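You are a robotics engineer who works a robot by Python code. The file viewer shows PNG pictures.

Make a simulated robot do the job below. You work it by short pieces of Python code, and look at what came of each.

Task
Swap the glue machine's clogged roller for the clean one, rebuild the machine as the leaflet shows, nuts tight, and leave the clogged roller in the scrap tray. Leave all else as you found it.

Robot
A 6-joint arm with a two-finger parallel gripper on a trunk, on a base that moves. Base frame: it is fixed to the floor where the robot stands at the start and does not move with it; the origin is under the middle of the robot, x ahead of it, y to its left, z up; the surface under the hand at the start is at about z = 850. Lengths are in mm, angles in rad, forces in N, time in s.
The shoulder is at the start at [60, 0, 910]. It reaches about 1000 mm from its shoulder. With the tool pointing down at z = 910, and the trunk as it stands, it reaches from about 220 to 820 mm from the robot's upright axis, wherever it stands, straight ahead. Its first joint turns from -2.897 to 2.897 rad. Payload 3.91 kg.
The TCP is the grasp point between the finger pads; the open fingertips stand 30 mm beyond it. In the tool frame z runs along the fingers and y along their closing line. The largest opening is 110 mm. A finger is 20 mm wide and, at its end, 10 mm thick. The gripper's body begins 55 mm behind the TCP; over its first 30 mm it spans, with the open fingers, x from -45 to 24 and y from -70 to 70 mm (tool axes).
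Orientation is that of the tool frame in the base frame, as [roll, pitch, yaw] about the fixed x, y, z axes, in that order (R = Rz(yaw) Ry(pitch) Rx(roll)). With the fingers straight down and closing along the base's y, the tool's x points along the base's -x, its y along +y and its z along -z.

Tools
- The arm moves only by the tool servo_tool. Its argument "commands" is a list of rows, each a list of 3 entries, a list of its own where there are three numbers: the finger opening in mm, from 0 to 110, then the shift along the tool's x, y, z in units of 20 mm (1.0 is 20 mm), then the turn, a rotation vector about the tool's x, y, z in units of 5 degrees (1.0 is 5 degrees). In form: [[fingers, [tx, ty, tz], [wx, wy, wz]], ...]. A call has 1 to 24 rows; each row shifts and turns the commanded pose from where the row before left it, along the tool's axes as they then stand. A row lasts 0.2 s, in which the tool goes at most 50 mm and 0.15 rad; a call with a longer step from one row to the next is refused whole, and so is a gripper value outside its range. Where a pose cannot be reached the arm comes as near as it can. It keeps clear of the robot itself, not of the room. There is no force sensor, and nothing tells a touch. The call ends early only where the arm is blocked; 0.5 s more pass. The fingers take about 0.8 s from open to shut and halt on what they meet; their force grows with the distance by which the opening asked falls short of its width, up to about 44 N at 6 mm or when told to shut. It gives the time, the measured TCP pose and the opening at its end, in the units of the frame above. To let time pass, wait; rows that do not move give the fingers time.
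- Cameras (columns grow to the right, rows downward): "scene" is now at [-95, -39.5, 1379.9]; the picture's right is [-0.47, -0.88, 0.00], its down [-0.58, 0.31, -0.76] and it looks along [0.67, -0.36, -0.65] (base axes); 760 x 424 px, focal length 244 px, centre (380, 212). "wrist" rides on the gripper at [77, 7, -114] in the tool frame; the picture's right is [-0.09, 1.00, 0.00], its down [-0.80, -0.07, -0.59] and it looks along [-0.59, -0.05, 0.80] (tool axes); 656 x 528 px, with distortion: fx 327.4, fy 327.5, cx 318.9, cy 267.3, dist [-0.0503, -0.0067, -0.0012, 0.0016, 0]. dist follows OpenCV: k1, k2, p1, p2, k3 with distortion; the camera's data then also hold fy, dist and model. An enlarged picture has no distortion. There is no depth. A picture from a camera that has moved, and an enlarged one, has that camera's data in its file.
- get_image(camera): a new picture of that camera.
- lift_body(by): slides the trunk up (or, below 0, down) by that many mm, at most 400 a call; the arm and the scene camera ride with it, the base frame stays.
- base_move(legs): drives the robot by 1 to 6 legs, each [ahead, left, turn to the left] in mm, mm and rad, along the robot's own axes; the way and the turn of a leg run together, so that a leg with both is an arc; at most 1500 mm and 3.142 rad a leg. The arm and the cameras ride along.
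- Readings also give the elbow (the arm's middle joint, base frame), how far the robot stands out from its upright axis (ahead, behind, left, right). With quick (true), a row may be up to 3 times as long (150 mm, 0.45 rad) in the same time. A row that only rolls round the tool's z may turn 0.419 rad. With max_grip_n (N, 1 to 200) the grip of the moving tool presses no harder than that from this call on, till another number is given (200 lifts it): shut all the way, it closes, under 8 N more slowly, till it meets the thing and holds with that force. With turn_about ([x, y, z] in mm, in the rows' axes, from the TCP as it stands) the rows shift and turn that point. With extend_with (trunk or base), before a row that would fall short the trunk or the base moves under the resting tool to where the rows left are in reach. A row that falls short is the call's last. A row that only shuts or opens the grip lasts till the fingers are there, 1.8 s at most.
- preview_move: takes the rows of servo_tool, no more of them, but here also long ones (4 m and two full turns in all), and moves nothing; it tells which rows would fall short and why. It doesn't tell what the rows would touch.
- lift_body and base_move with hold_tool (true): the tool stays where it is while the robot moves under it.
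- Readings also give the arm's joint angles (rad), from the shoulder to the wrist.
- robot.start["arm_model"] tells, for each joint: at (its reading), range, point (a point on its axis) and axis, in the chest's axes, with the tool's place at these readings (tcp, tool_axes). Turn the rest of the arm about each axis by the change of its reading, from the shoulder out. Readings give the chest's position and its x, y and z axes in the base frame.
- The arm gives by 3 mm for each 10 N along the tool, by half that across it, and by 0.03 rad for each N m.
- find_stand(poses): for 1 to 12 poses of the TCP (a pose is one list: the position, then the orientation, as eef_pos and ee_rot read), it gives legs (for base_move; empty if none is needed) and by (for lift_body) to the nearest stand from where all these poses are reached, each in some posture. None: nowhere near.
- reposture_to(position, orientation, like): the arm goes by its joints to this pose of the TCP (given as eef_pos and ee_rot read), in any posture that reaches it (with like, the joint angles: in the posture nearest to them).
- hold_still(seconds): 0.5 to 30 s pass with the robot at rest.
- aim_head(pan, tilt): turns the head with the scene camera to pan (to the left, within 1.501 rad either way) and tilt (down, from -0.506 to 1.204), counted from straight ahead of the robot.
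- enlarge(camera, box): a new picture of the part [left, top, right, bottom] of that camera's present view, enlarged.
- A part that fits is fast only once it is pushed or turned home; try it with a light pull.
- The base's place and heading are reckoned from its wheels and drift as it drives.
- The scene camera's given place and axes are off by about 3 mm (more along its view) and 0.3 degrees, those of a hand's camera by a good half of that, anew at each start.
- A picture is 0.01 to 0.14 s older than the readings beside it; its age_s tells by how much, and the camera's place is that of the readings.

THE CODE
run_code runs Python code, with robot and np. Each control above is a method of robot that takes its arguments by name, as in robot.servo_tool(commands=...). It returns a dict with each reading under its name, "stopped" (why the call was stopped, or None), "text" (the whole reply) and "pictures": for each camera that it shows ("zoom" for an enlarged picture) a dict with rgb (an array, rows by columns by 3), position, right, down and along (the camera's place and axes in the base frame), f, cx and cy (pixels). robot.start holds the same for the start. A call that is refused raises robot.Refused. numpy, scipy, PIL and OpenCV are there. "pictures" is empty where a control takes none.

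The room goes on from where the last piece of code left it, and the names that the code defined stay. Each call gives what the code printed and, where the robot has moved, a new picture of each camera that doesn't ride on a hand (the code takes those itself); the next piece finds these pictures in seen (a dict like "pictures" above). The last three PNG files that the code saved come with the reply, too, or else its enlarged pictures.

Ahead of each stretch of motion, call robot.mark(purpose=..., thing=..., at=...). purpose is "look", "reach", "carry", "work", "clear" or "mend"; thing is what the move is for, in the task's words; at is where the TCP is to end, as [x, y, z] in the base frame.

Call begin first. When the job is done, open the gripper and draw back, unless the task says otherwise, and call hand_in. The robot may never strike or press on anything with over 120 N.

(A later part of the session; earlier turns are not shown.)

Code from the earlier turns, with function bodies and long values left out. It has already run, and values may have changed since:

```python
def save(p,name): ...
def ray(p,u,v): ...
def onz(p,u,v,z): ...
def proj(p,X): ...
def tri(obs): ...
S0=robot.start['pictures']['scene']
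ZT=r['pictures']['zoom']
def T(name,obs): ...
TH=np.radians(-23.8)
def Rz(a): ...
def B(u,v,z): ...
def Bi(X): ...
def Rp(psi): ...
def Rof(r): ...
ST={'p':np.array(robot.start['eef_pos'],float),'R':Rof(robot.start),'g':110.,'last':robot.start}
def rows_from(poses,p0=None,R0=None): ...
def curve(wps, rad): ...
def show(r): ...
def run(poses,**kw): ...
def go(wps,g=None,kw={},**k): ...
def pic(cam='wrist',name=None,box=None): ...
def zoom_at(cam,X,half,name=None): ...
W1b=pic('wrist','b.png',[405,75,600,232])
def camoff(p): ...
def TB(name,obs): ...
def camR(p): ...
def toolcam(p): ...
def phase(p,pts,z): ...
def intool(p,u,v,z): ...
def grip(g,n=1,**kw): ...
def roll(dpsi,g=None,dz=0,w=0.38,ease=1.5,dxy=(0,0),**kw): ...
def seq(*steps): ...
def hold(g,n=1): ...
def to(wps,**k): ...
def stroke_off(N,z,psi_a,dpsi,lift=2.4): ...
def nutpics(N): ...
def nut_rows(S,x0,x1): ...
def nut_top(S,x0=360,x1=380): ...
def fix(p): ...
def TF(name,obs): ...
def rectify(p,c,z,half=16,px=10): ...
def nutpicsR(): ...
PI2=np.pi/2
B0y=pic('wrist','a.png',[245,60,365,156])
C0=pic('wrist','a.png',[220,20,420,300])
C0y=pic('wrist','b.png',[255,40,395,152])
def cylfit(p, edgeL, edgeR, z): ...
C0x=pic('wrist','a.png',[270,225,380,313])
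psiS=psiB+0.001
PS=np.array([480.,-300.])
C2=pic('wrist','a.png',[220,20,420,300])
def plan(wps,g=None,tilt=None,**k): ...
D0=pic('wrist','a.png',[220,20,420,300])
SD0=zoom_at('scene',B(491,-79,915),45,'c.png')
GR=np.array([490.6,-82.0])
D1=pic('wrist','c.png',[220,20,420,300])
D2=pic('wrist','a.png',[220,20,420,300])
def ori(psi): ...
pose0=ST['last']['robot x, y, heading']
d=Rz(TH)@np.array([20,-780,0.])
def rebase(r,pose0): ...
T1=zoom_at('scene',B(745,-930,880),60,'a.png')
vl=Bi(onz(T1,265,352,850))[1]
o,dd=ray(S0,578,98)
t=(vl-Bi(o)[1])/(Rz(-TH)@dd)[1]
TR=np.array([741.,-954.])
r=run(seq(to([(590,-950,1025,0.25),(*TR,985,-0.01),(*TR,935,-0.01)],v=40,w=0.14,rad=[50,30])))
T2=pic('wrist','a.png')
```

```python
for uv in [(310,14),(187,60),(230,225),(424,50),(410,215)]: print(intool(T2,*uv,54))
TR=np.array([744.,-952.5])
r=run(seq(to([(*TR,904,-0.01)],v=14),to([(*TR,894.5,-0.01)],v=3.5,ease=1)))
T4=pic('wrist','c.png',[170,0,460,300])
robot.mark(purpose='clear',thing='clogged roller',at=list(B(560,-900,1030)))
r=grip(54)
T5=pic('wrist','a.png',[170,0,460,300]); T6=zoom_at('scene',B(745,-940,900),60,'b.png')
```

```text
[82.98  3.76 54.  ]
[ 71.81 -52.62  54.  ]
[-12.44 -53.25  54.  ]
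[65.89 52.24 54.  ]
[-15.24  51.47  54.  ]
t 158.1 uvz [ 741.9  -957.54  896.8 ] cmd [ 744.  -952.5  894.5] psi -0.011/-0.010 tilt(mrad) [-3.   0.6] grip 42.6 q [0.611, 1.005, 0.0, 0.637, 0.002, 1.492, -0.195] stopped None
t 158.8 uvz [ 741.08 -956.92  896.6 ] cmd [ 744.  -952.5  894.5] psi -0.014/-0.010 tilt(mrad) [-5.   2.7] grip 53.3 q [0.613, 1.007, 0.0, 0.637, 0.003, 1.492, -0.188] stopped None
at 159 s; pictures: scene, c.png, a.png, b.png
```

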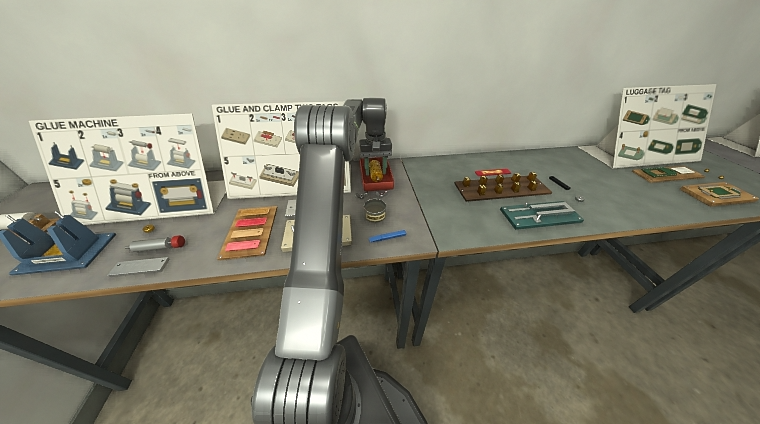

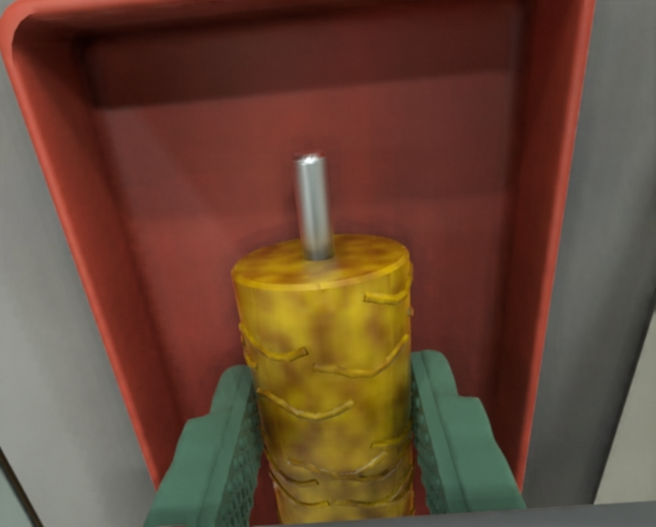

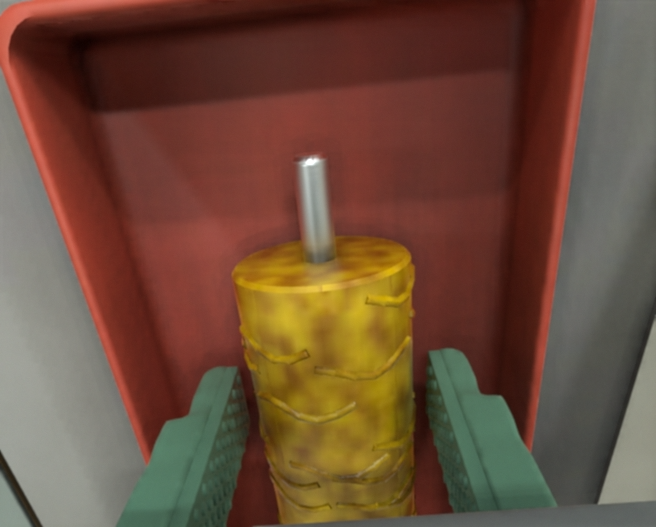

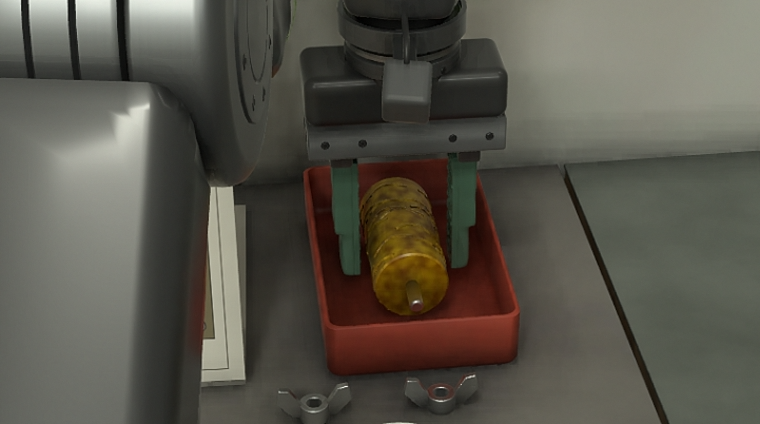

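```python
r=run(seq(to([(*TR,995,-0.01),(570,-950,1040,0.7),(515,-830,1050,PI2)],g=60,v=42,w=0.14,rad=[45,60],gspan=(0.3,1))))
T7=zoom_at('scene',B(745,-940,880),60,'b.png')
robot.mark(purpose='reach',thing='clean roller',at=list(B(608,120,908)))
pose0=ST['last']['robot x, y, heading']
d=Rz(-pose0[2])@np.array([0.8-pose0[0],0.9-pose0[1],0.]); print(d)
r=robot.base_move(legs=[[float(d[0]),float(d[1]),float(0.001-pose0[2])]]); print(r['text'])
rebase(r,pose0)
E0=pic('wrist','a.png'); SE0=zoom_at('scene',B(491,-79,915),45,'c.png')
```

```text
t 162.2 uvz [ 512.5  -832.91 1050.4 ] cmd [ 515. -830. 1050.] psi 1.571/1.571 tilt(mrad) [-4.6 -6. ] grip 59.5 q [0.442, 0.307, 0.0, 1.337, -0.003, 1.492, -1.606] stopped None
[294.78 715.78   0.  ]
time_s: 166.4
eef_pos: [433.1, -254.4, 1049.2]
ee_rot: [3.138, -0.007, -1.988]
grip_width: 59.5
joint angles: [0.436, 0.332, 0.0, 1.318, -0.005, 1.494, -1.599]
elbow: [140.4, -43.2, 1333.1]
trunk travel left (down, up): [-325.0, 215.0]
robot x, y, heading: [-5.2, 0.5, -0.008]
stands out: [510.0, 280.0, 280.0, 345.0]
chest position: [-1.3, -1.2, 910.0]
chest axes: [[1.0, -0.0083, -0.0005], [0.0083, 1.0, 0.0009], [0.0005, -0.0009, 1.0]]
head pan, tilt: [-0.55, 0.723]
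t 166.4 uvz [ 498.93  -57.99 1049.2 ] cmd [ 496.73  -58.79 1050.  ] psi 1.569/1.571 tilt(mrad) [-3.6 -7. ] grip 59.5 q [0.436, 0.332, 0.0, 1.318, -0.005, 1.494, -1.599] stopped None
at 166 s; pictures: scene, b.png, a.png, c.png
```

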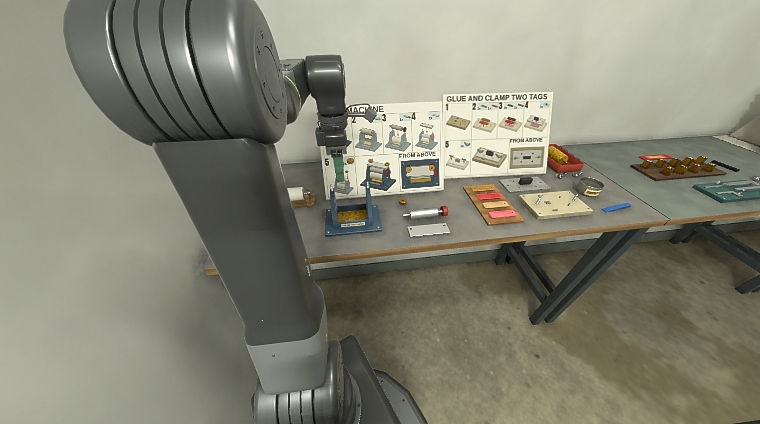

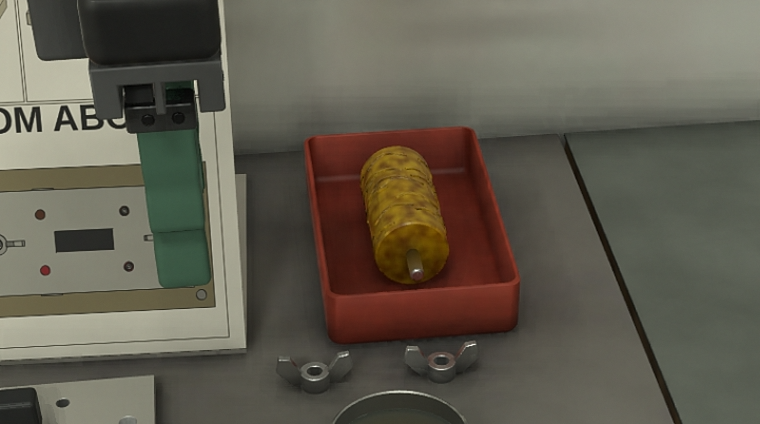

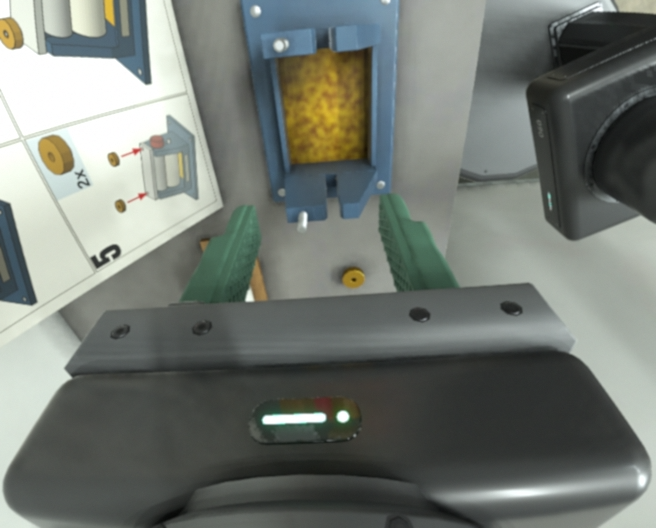

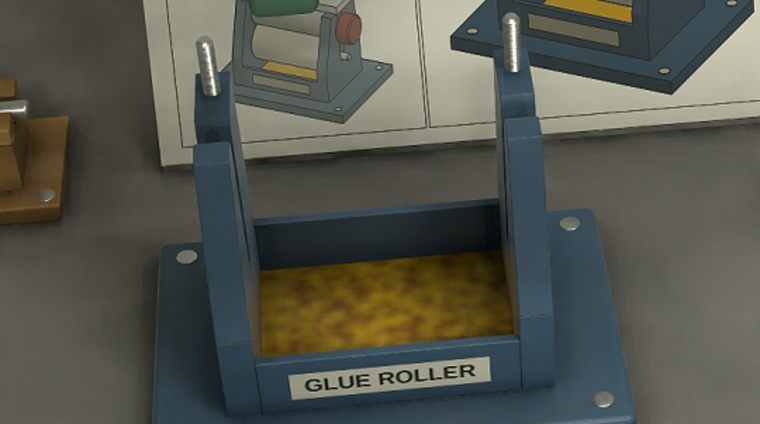

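```python
E0a=pic('wrist','a.png',[240,0,400,128]); E0b=pic('wrist','b.png',[255,140,405,260])
for n,a,b,z in [('stL',(204,44),(204,41),977.3),('stR',(511,20),(511,17),977.3),('BL',(182,259),(186,257),859),('FR',(602,402),(603,399),859),('BR',(569,226),(569,224),859),('crad',(42,197),(46,195),857)]:
    A=Bi(onz(SD0,*a,z));Bq=Bi(onz(SE0,*b,z)); print(n,A,Bq,Bq-A)
print(Bi(E0['position']-ST['R']@np.array([77,7,-114.])))
```

```text
stL [513.2  -25.12 977.3 ] [512.6  -24.61 977.3 ] [-0.6   0.51  0.  ]
stR [ 513.37 -129.07  977.3 ] [ 511.92 -128.71  977.3 ] [-1.45  0.36  0.  ]
BL [542.09  -1.6  859.  ] [540.99  -2.04 859.  ] [-1.1  -0.44  0.  ]
FR [ 443.59 -151.02  859.  ] [ 441.61 -150.2   859.  ] [-1.98  0.82  0.  ]
BR [ 541.56 -151.36  859.  ] [ 539.45 -150.36  859.  ] [-2.12  1.    0.  ]
crad [590.1   54.73 857.  ] [589.62  54.17 857.  ] [-0.47 -0.56  0.  ]
[ 499.85  -57.66 1049.2 ]
at 166 s; pictures: a.png, b.png
```

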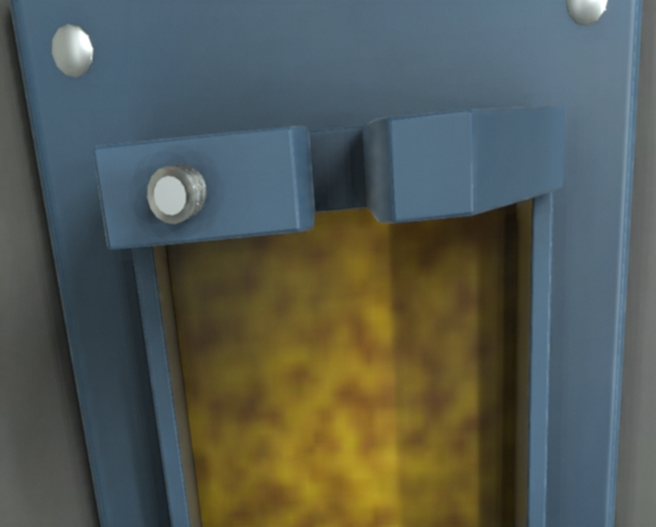

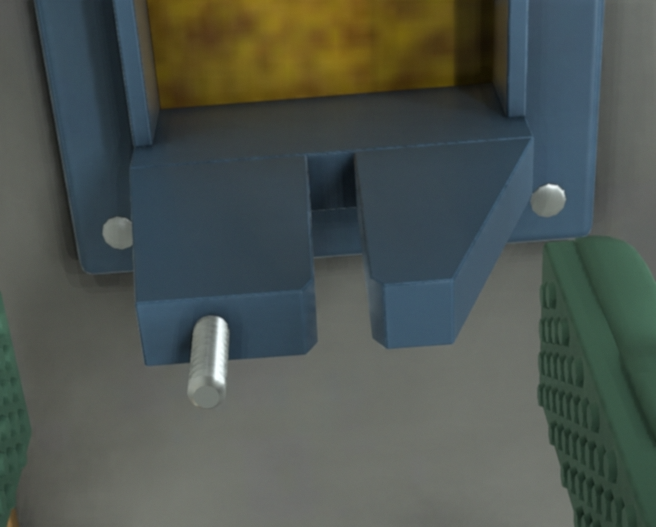

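```python
print('now R',Bi(onz(fix(E0a),169,196,977.3)),'L',Bi(onz(fix(E0b),206,397,977.3)))
print('before R',Bi(onz(fix(B0y),197,290,977.3)),Bi(onz(fix(C0),194,206,977.3)),Bi(onz(fix(D0),201,214,977.3)),Bi(onz(fix(D1),80,377,977.3)))
print('slot R now',Bi(onz(fix(E0a),291,128,956.5)),Bi(onz(fix(E0a),388,120,956.5)),Bi(onz(fix(E0a),300,231,956.5)),Bi(onz(fix(E0a),395,221,956.5)))
print('slot L now',Bi(onz(fix(E0b),301,290,956.5)),Bi(onz(fix(E0b),385,284,956.5)),Bi(onz(fix(E0b),306,355,956.5)),Bi(onz(fix(E0b),388,348,956.5)))
print('slot L bottom',Bi(onz(fix(E0b),307,155,894)),Bi(onz(fix(E0b),355,153,894)))
print('slot before',[Bi(onz(fix(C0y),*uv,956.5)) for uv in [(167,264),(312,246),(179,396),(324,380)]],[Bi(onz(fix(C0x),*uv,956.5)) for uv in [(263,357),(396,346)]])
print('clean roller',Bi(onz(fix(W1b),591,197,887)),Bi(onz(fix(W1b),129,436,887)))
```

```text
now R [ 511.58 -130.99  977.3 ] L [512.57 -28.7  977.3 ]
before R [ 512.   -130.02  977.3 ] [ 512.17 -131.4   977.3 ] [ 512.91 -131.03  977.3 ] [ 512.03 -132.08  977.3 ]
slot R now [ 496.29 -136.62  956.5 ] [ 483.37 -136.32  956.5 ] [ 496.25 -125.14  956.5 ] [ 483.07 -125.12  956.5 ]
slot L now [497.4  -35.01 956.5 ] [484.02 -34.83 956.5 ] [497.51 -23.36 956.5 ] [484.05 -23.43 956.5 ]
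slot L bottom [495.37 -33.82 894.  ] [486.01 -33.38 894.  ]
slot before [array([ 496.99, -136.96,  956.5 ]), array([ 483.86, -137.13,  956.5 ]), array([ 497.54, -125.82,  956.5 ]), array([ 483.76, -125.89,  956.5 ])] [array([497.47, -36.23, 956.5 ]), array([484.35, -36.33, 956.5 ])]
clean roller [610.18 182.32 887.  ] [608.18  53.92 887.  ]
at 166 s; pictures: none, as the robot has not moved
```

```python
CR=np.array([608.5,115.5]); psiC=PI2-0.012
r=run(seq(to([(*CR,1030,psiC),(*CR,950,psiC)],g=58,v=42,rad=50)))
F0=pic('wrist','a.png',[220,20,420,300]); F0f=pic('wrist','b.png')
print(Bi(F0['position']-ST['R']@np.array([77,7,-114.])))
```

```text
t 169.4 uvz [611.86 115.65 949.5 ] cmd [608.5 115.5 950. ] psi 1.559/1.559 tilt(mrad) [-1.7 -5. ] grip 57.4 q [0.126, 0.651, 0.0, 1.138, -0.003, 1.353, -1.278] stopped None
[612.96 116.1  948.7 ]
at 169 s; pictures: scene, a.png, b.png
```

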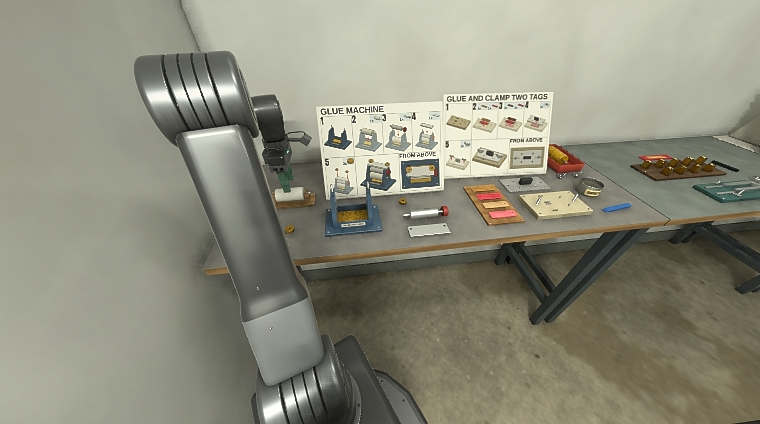

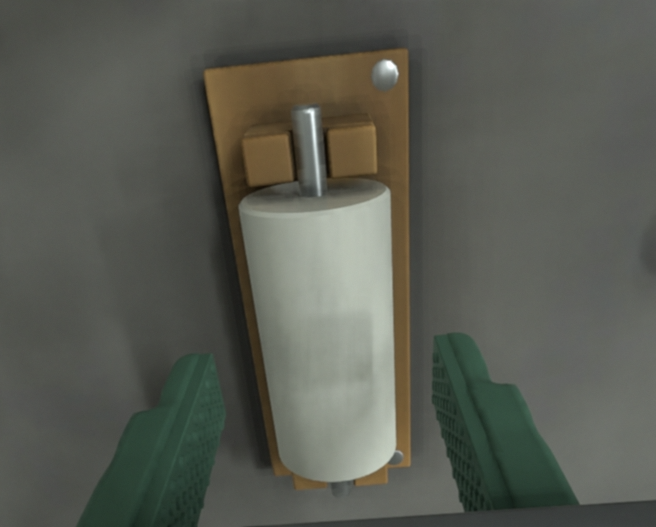

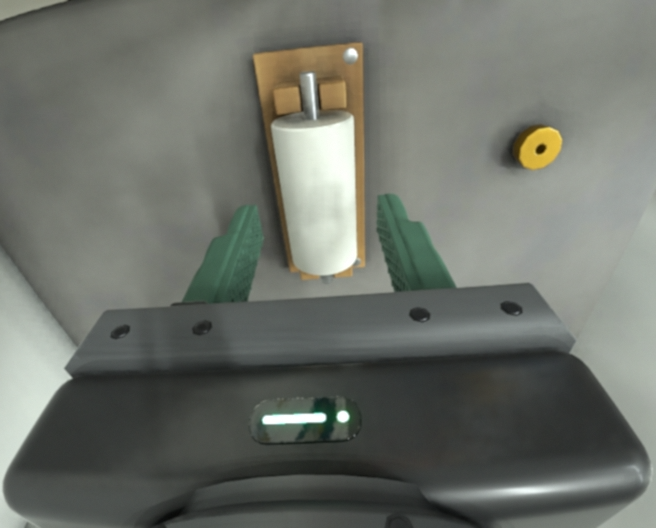

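```python
TF('shaft R',[(W1b,129,436),(F0,305,109)]); TF('screw',[(W1b,66,354),(F0,385,74)])
for z in (61,64,67):
    print(z,cylfit(F0,[(240,215),(277,448)],[(391,200),(397,440)],z),intool(F0,305,108,z),intool(F0,314,194,z),intool(F0,315,217,z-21),intool(F0,338,481,z-21))
```

```text
shaft R [611.78  55.18 881.35] [0.7 0.7]
screw [588.49  50.97 855.81] [0.8 0.8]
61 [(array([36.52,  0.22, 61.  ]), np.float64(42.08536799938943)), (array([-42.91,   0.02,  61.  ]), np.float64(42.82087425196174))] [60.36  0.08 61.  ] [40.01  0.31 61.  ] [39.06  0.81 40.  ] [-43.33   0.12  40.  ]
64 [(array([35.84,  0.11, 64.  ]), np.float64(42.80390935651057)), (array([-44.94,  -0.09,  64.  ]), np.float64(43.55197321962586))] [60.09 -0.04 64.  ] [39.4   0.19 64.  ] [38.35  0.69 43.  ] [-45.64  -0.01  43.  ]
67 [(array([35.17, -0.  , 67.  ]), np.float64(43.5224507136317)), (array([-46.97,  -0.21,  67.  ]), np.float64(44.283072187289974))] [59.82 -0.16 67.  ] [38.78  0.08 67.  ] [37.63  0.57 46.  ] [-47.96  -0.14  46.  ]
at 169 s; pictures: none, as the robot has not moved
```

```python
r=run(seq(to([(*CR,905.5,psiC)],v=16),hold(0)))
F1=pic('wrist','c.png',[220,20,420,300]); print(Bi(F1['position']-ST['R']@np.array([77,7,-114.])))
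MC=np.array([489.6,-79.7])
robot.mark(purpose='carry',thing='clean roller',at=list(B(489.6,-83,920)))
r=run(seq(to([(*CR,925,psiC)],v=10,ease=1)[0:1] if False else to([(*CR,1035,psiC),(489,-82.5,1035,psiC),(489,-82.5,992,psiC)],v=36,rad=[55,18],ease=2.5)))
F2=pic('wrist','a.png',[220,20,420,300]); F2y=pic('wrist',None,[250,50,390,162]); print(Bi(F2['position']-ST['R']@np.array([77,7,-114.])))
SF2=zoom_at('scene',B(491,-79,935),45,'b.png')
```

```text
t 172.0 uvz [610.57 114.86 905.6 ] cmd [608.5 115.5 905.5] psi 1.560/1.559 tilt(mrad) [-5.6 -1.9] grip 42.5 q [0.126, 0.693, 0.0, 1.201, -0.003, 1.251, -1.279] stopped None
[612.93 115.43 904.3 ]
t 174.9 uvz [491.36 -81.22 994.2 ] cmd [489.  -82.5 992. ] psi 1.560/1.559 tilt(mrad) [-5.6 -1.9] grip 42.5 q [0.494, 0.367, 0.0, 1.435, -0.005, 1.344, -1.646] stopped None
[494.76 -81.28 993.  ]
at 175 s; pictures: scene, c.png, a.png, b.png
```

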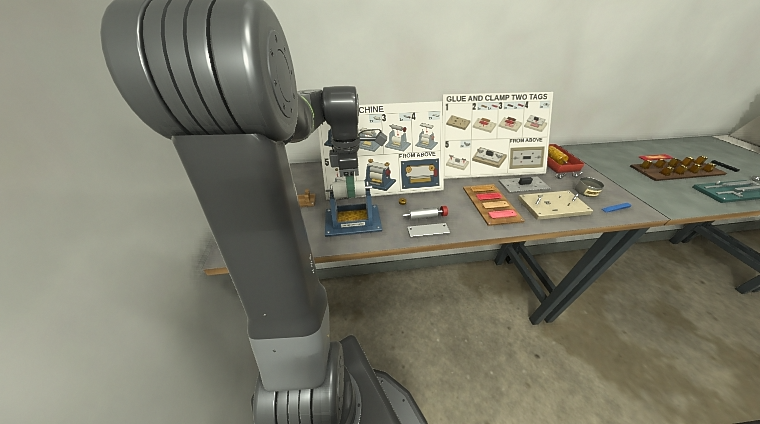

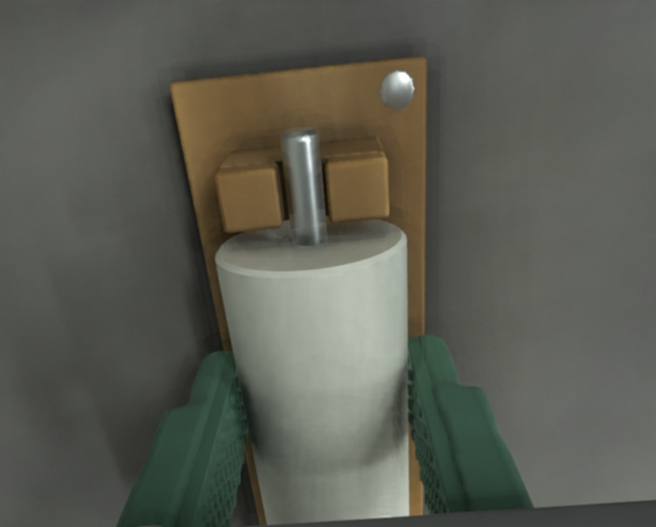

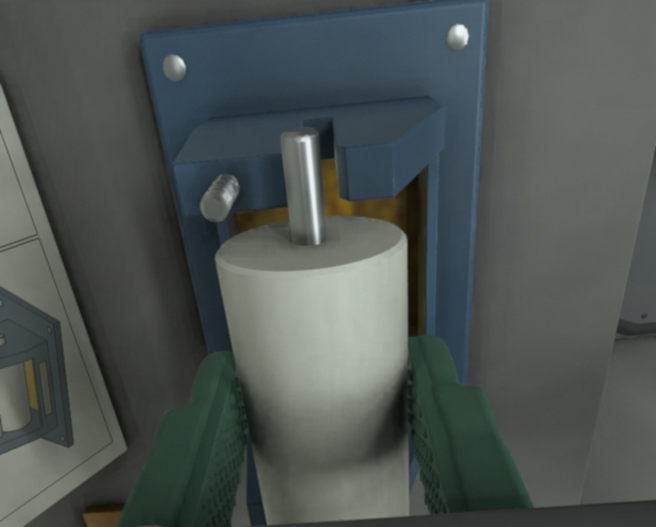

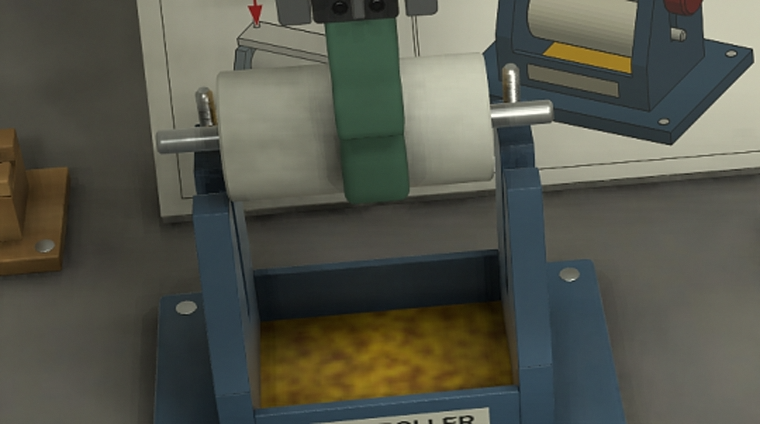

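```python
pic('scene','a.png',[324,180,354,204]); save(F2y,'b.png')
zt=993.6-956.5
print('stud',intool(F2,215,206,993.6-977.3),' before',intool(D2,199,206,991.3-977.3))
print('slot corner',intool(F2,346,148,zt),intool(F2,348,200,zt),' before',intool(D2,331,152,991.3-956.5),intool(D2,334,203,991.3-956.5))
print('shaft end',intool(F2,300,131,21.3),'face',intool(F2,309,244,21.3),intool(F2,312,275,0),'before',intool(D2,299,123,21),intool(D2,306,236,21),intool(D2,310,265,-0.3))
print(cylfit(F2,[(217,265),(266,515)],[(407,245),(409,510)],21.3))
```

```text
stud [ 48.69 -18.6   16.3 ]  before [ 49.46 -21.38  14.  ]
slot corner [53.91  9.41 37.1 ] [42.88  9.13 37.1 ]  before [53.75  5.97 34.8 ] [43.02  5.77 34.8 ]
shaft end [60.05  0.19 21.3 ] face [37.99 -0.35 21.3 ] [38.1   0.75  0.  ] before [61.49  0.17 21.  ] [39.84 -0.81 21.  ] [40.14  0.58 -0.3 ]
[(array([35.54, -0.14, 21.3 ]), np.float64(42.95697205685424)), (array([-40.8,  -0.2,  21.3]), np.float64(42.92407756444882))]
at 175 s; pictures: a.png, b.png
```

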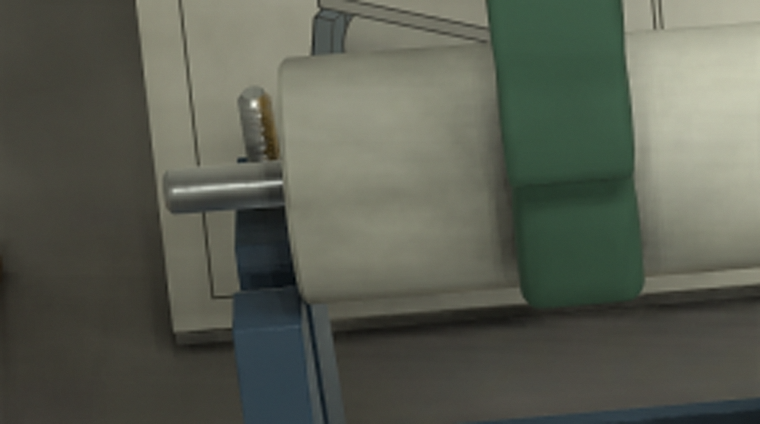

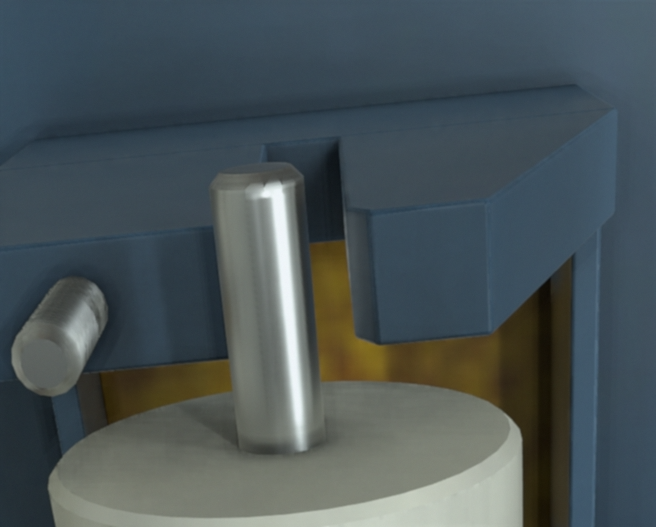

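```python
GC=np.array([486.4,-84.8])
r=run(seq(to([(*GC,990,psiC)],v=3,ease=1)))
F3=pic('wrist','a.png',[220,20,420,300]); F3y=pic('wrist','c.png',[250,50,390,162]); print(Bi(F3['position']-ST['R']@np.array([77,7,-114.])))
SF3=zoom_at('scene',B(491,-79,935),45,'b.png')
```

```text
t 175.8 uvz [488.72 -84.9  991.4 ] cmd [486.4 -84.8 990. ] psi 1.560/1.559 tilt(mrad) [-5.6 -1.9] grip 42.5 q [0.499, 0.363, 0.0, 1.445, -0.003, 1.337, -1.653] stopped None
[490.92 -84.72 990.6 ]
at 176 s; pictures: scene, a.png, c.png, b.png
```

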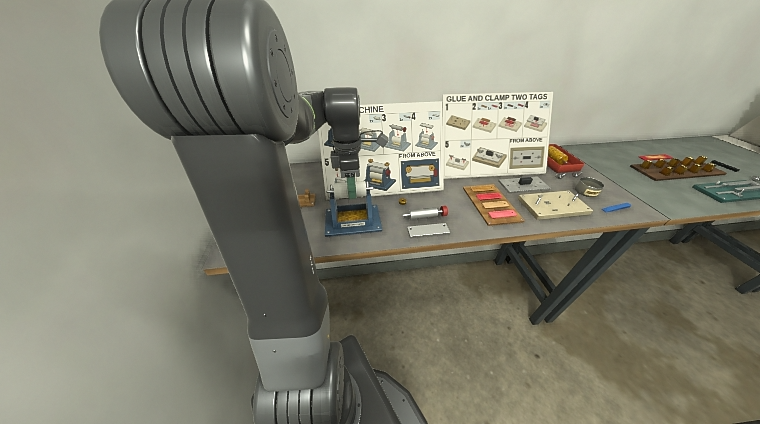

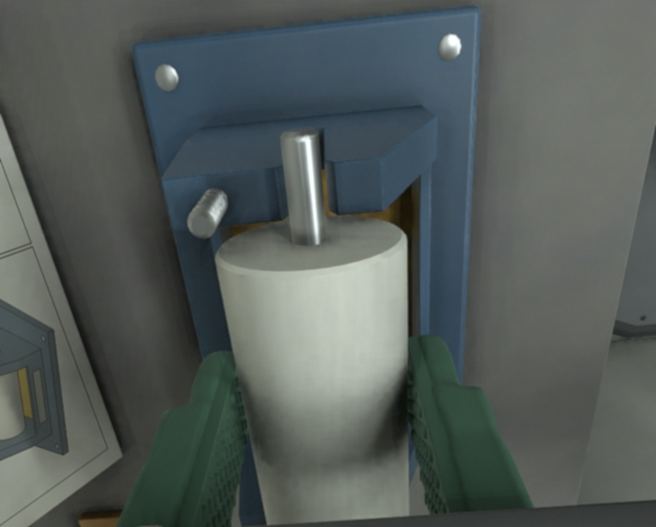

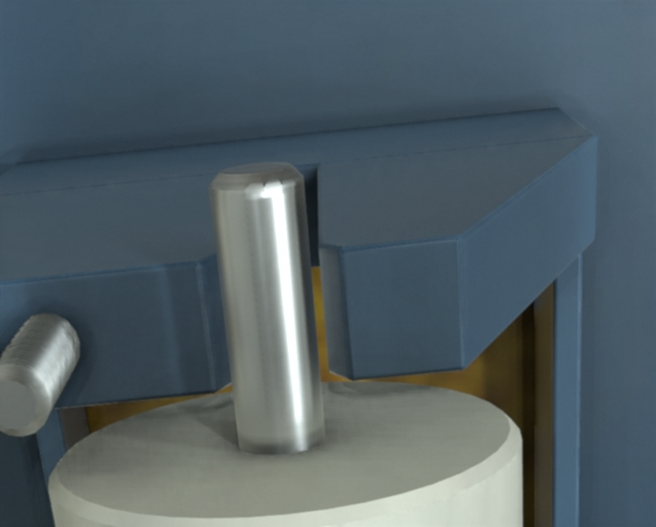

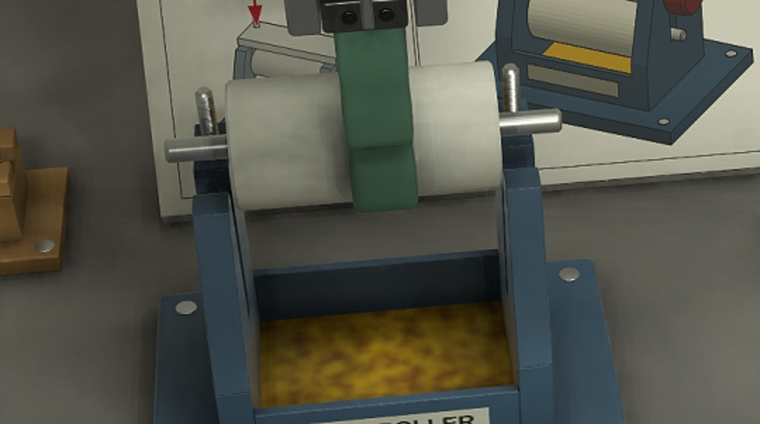

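```python
zt=991-956.5
print([intool(F3y,*uv,zt) for uv in [(193,263),(344,251),(205,391),(352,380)]])
r=run(seq(to([(*GC,962,psiC)],v=5)))
F4=pic('wrist','a.png',[220,20,420,300]); print(Bi(F4['position']-ST['R']@np.array([77,7,-114.])))
SF4=zoom_at('scene',B(491,-79,935),45,'b.png')
```

```text
[array([51.69, -7.25, 34.5 ]), array([51.46,  6.65, 34.5 ]), array([40.5 , -7.67, 34.5 ]), array([40.25,  6.52, 34.5 ])]
t 177.7 uvz [488.98 -84.24 961.9 ] cmd [486.4 -84.8 962. ] psi 1.560/1.559 tilt(mrad) [-5.6 -1.9] grip 42.5 q [0.499, 0.389, 0.0, 1.496, -0.005, 1.26, -1.651] stopped None
[489.45 -83.62 962.6 ]
at 178 s; pictures: scene, a.png, b.png
```

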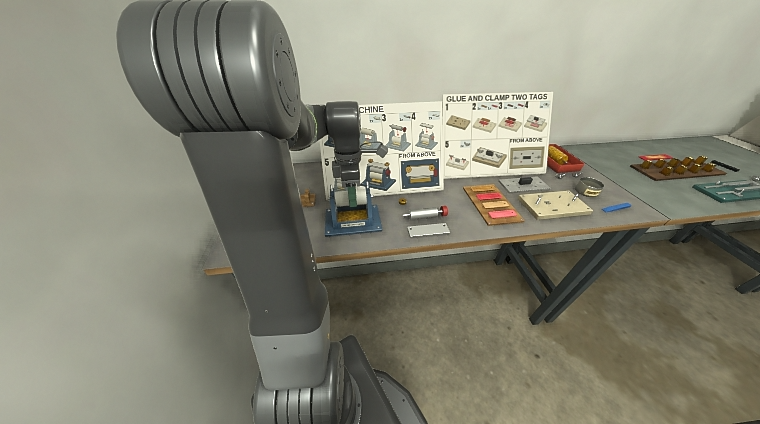

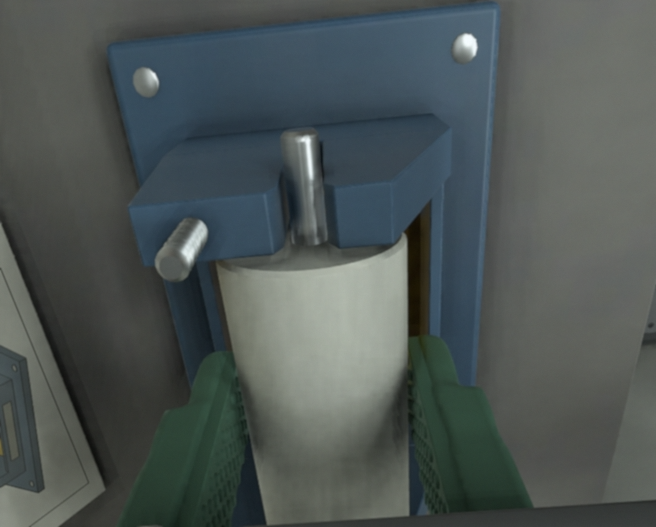

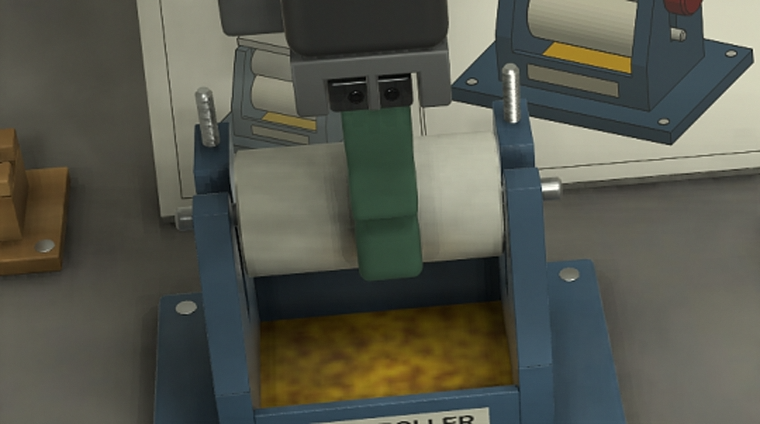

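```python
r=run(seq(to([(*GC,927,psiC)],v=10),to([(*GC,918,psiC)],v=3,ease=1)))
F5=pic('wrist','c.png',[220,20,420,300]); print(Bi(F5['position']-ST['R']@np.array([77,7,-114.])))
robot.mark(purpose='clear',thing='clean roller',at=list(B(*GC,1000)))
r=grip(54)
F6=pic('wrist','a.png',[220,20,420,300])
SF6=zoom_at('scene',B(491,-79,915),45,'b.png')
```

```text
t 180.2 uvz [489.34 -82.33 920.4 ] cmd [486.4 -84.8 918. ] psi 1.560/1.559 tilt(mrad) [-5.6 -1.9] grip 42.5 q [0.499, 0.44, 0.0, 1.56, -0.005, 1.147, -1.651] stopped None
[490.66 -83.64 919.4 ]
t 180.9 uvz [488.98 -83.25 919.9 ] cmd [486.4 -84.8 918. ] psi 1.560/1.559 tilt(mrad) [-8.6 -1.9] grip 54.5 q [0.499, 0.44, 0.0, 1.56, -0.005, 1.145, -1.651] stopped None
at 181 s; pictures: scene, c.png, a.png, b.png
```

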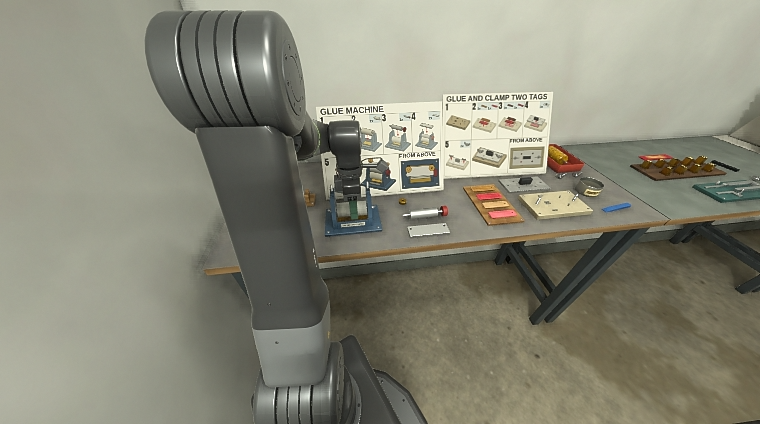

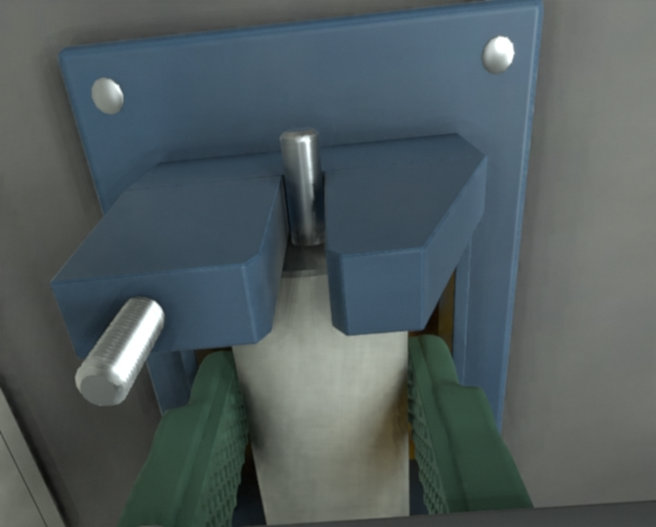

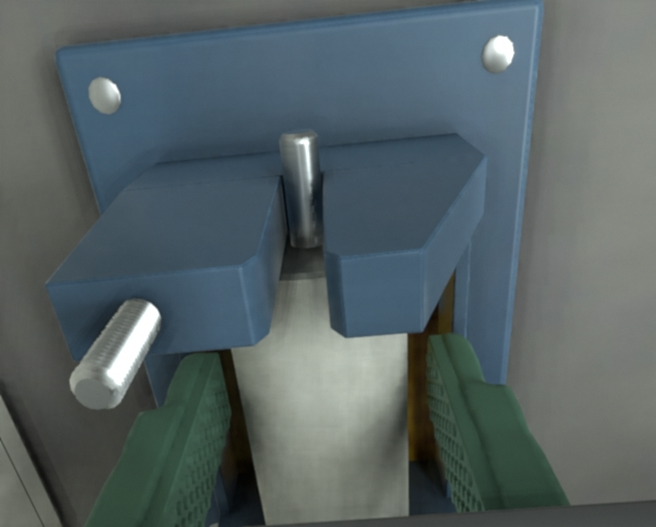

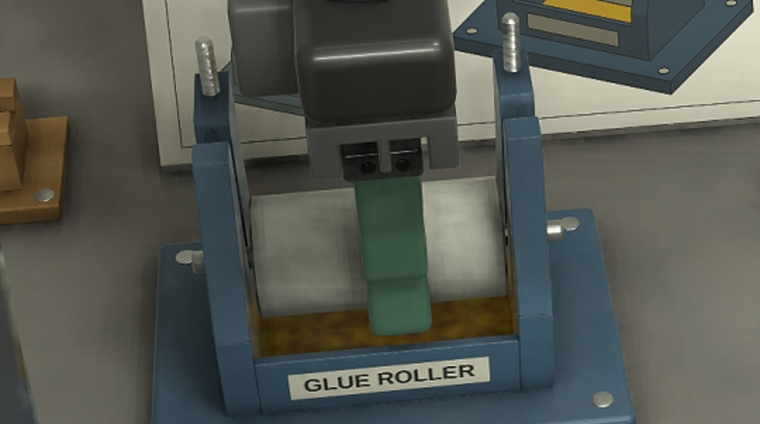

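```python
SS=zoom_at('scene',B(*PS,865),40,'c.png')
PS2=np.array([476.,-301.5])
robot.mark(purpose='reach',thing='steel roller',at=list(B(*PS2,885)))
r=run(seq(to([(*GC,1035,psiC),(*PS2,1030,psiC),(*PS2,922,psiC)],g=46,v=42,rad=[40,55],gspan=(0.4,1),tilt=[0,0.019,0])))
J0=pic('wrist','a.png',[220,20,420,300]); print(Bi(J0['position']-ST['R']@np.array([77,7,-114.])))
```

```text
t 183.9 uvz [ 477.1 -301.4  924.7] cmd [ 476.  -301.5  922. ] psi 1.562/1.559 tilt(mrad) [  3.4 -20. ] grip 45.5 q [0.929, 0.6, 0.0, 1.302, -0.021, 1.227, -2.077] stopped None
[ 478.42 -300.72  923.26]
at 184 s; pictures: scene, c.png, a.png
```

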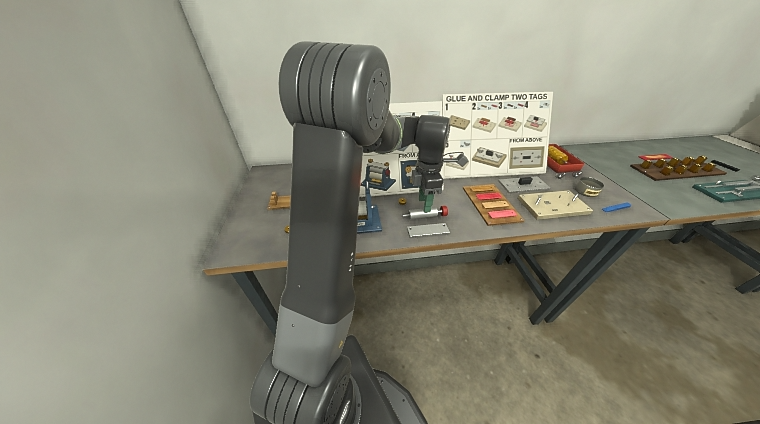

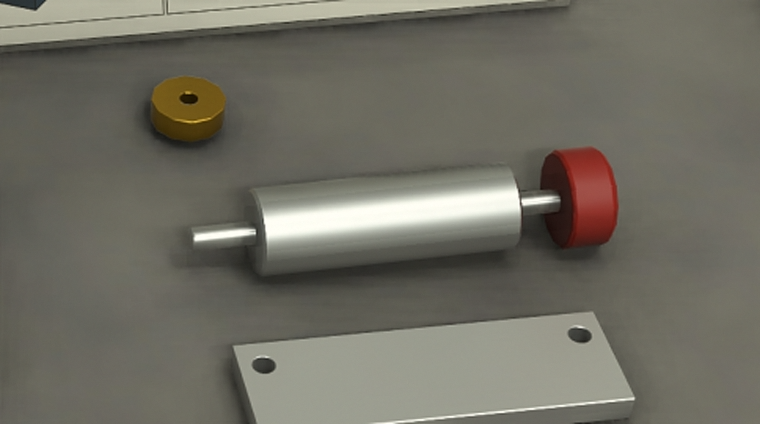

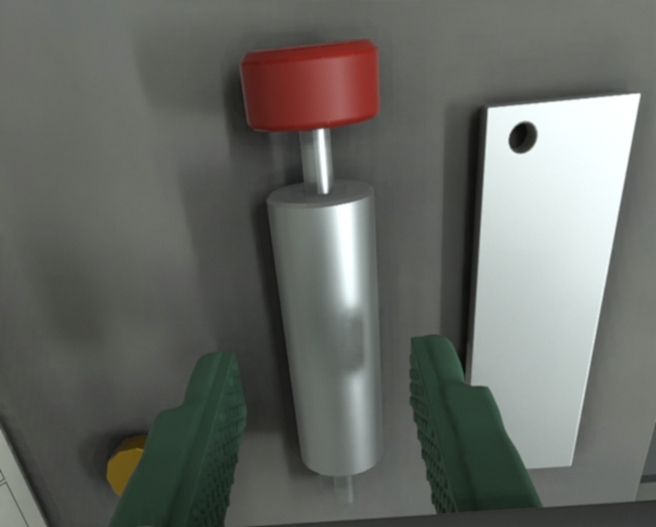

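```python
z=924-865.8
c=cylfit(J0,[(267,205),(301,455)],[(374,195),(382,450)],z); print(c,intool(J0,322,207,z-15),intool(J0,342,477,z-15))
dy=0.5*(c[0][0][1]+c[1][0][1]); dyaw=(c[0][0][1]-c[1][0][1])/(c[0][0][0]-c[1][0][0]); print(dy,dyaw)
PS2=PS2+np.array([-dy,0.5]); psiG=psiC-dyaw
r=run(seq(to([(*PS2,884.5,psiG)],v=14),hold(0)))
J1=pic('wrist','c.png',[220,20,420,300]); print(Bi(J1['position']-ST['R']@np.array([77,7,-114.])))
robot.mark(purpose='carry',thing='steel roller',at=list(B(489.6,-81,954)))
SC=np.array([487.0,-82.0])
r=run(seq(to([(*PS2,1035,psiC),(*SC,1035,psiC),(*SC,998,psiC)],v=38,rad=[55,16],ease=2,tilt=[0,0,0])))
J2=pic('wrist','a.png',[220,20,420,300]); J2y=pic('wrist',None,[250,50,390,162]); print(Bi(J2['position']-ST['R']@np.array([77,7,-114.])))
SJ2=zoom_at('scene',B(491,-79,935),45,'b.png')
```

```text
[(array([38.93,  1.95, 58.2 ]), np.float64(29.111617959218115)), (array([-44.77,   1.49,  58.2 ]), np.float64(28.715620419332907))] [40.5   2.66 43.2 ] [-44.24   1.44  43.2 ]
1.7199468635708044 0.005411535402904397
t 186.7 uvz [ 474.89 -300.84  887.5 ] cmd [ 474.28 -301.    884.5 ] psi 1.553/1.553 tilt(mrad) [ -3.  -20.9] grip 28.8 q [0.929, 0.639, 0.0, 1.354, -0.021, 1.138, -2.066] stopped None
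[ 476.8  -300.13  887.06]
t 189.7 uvz [489.05 -80.93 998.8 ] cmd [487. -82. 998.] psi 1.561/1.559 tilt(mrad) [ 0.5 -7. ] grip 28.8 q [0.492, 0.354, 0.0, 1.435, -0.005, 1.351, -1.644] stopped None
[490.76 -80.64 998.7 ]
at 190 s; pictures: scene, c.png, a.png, b.png
```

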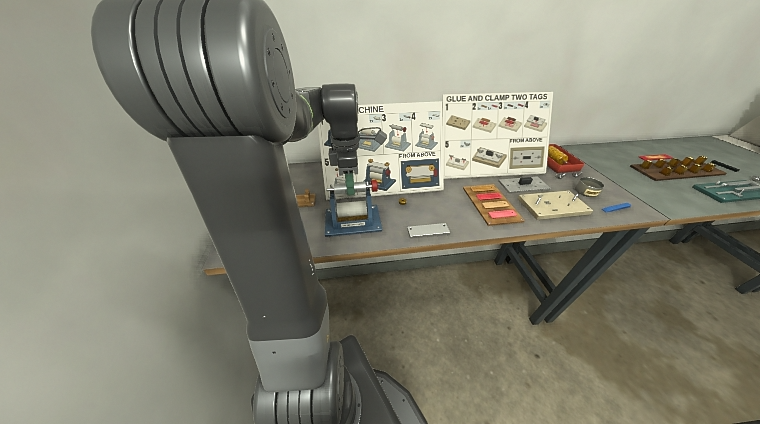

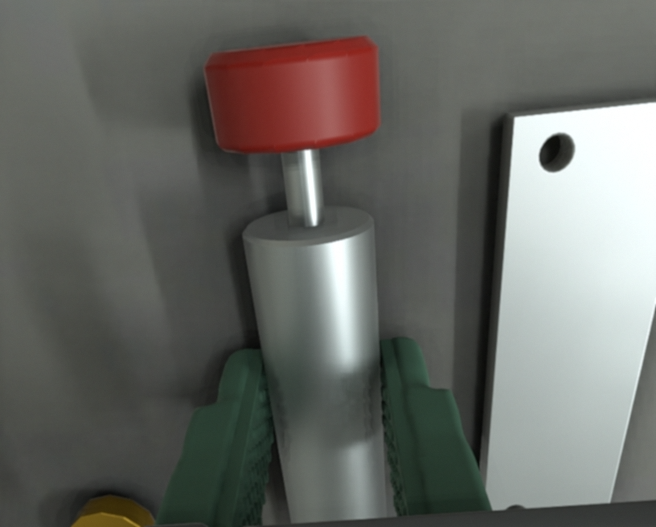

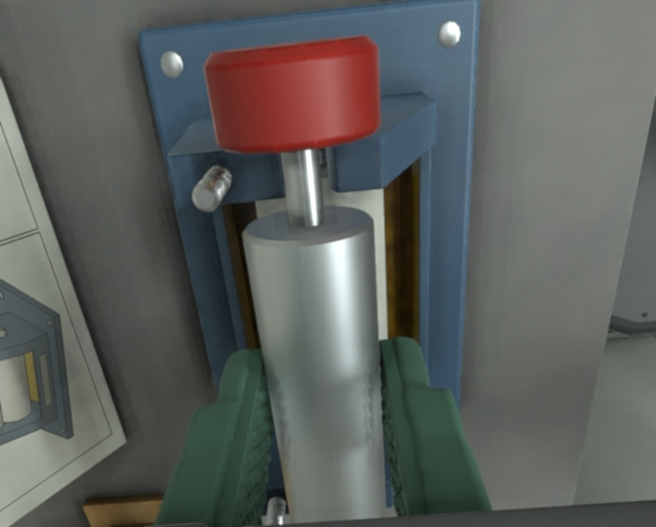

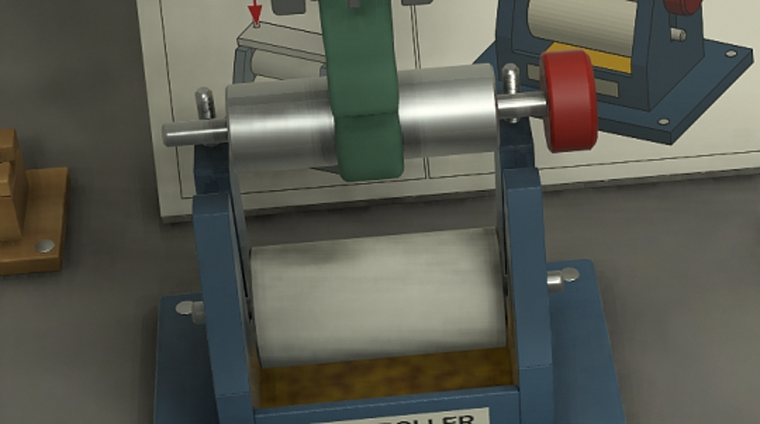

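```python
save(J2y,'a.png')
print('stud',intool(J2,206,198,998.7-977.3),' orig',intool(C2,195,205,989.5-977.3))
print('inner corner',intool(J2,339,192,998.7-956.5),' orig',intool(C2,336,196,989.5-956.5))
print('face',intool(J2,306,226,22),intool(J2,308,245,7.3),' orig',intool(C2,305,230,19.5),intool(C2,307,250,4.8))
print(cylfit(J2,[(243,238),(286,515)],[(373,222),(385,510)],22))
```

```text
stud [ 49.38 -21.18  21.4 ]  orig [ 50.09 -21.74  12.2 ]
inner corner [43.78  7.14 42.2 ]  orig [44.88  6.37 33.  ]
face [41.68 -0.63 22.  ] [41.73  0.18  7.3 ]  orig [41.5 -0.8 19.5] [41.5   0.02  4.8 ]
[(array([40.8, -0.4, 22. ]), np.float64(28.892329577842283)), (array([-41.35,  -0.82,  22.  ]), np.float64(29.920804606886307))]
at 190 s; pictures: a.png
```

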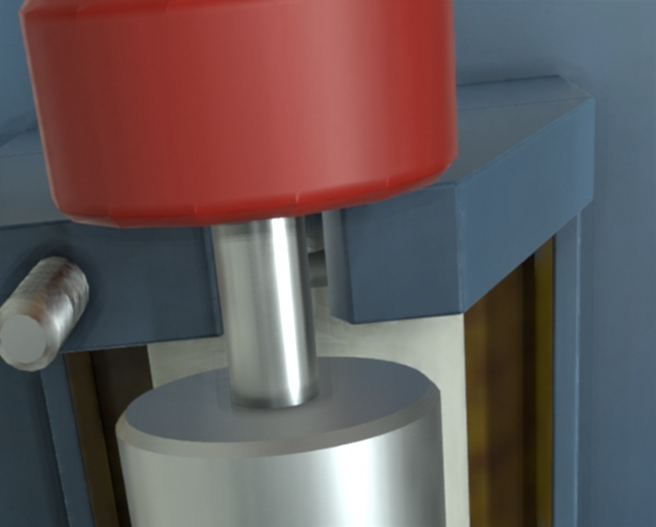

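```python
SC=np.array([486.5,-81.3])
r=run(seq(to([(*SC,963,psiC)],v=6),to([(*SC,954,psiC)],v=3,ease=1)))
J3=pic('wrist','c.png',[220,20,420,300]); print(Bi(J3['position']-ST['R']@np.array([77,7,-114.])))
SJ3=zoom_at('scene',B(491,-79,935),45,'b.png')
```

```text
t 192.5 uvz [488.19 -80.22 957.1 ] cmd [486.5 -81.3 954. ] psi 1.560/1.559 tilt(mrad) [ 0.6 -1. ] grip 28.8 q [0.49, 0.391, 0.0, 1.51, -0.002, 1.239, -1.644] stopped None
[489.57 -80.4  957.3 ]
at 193 s; pictures: scene, c.png, b.png
```

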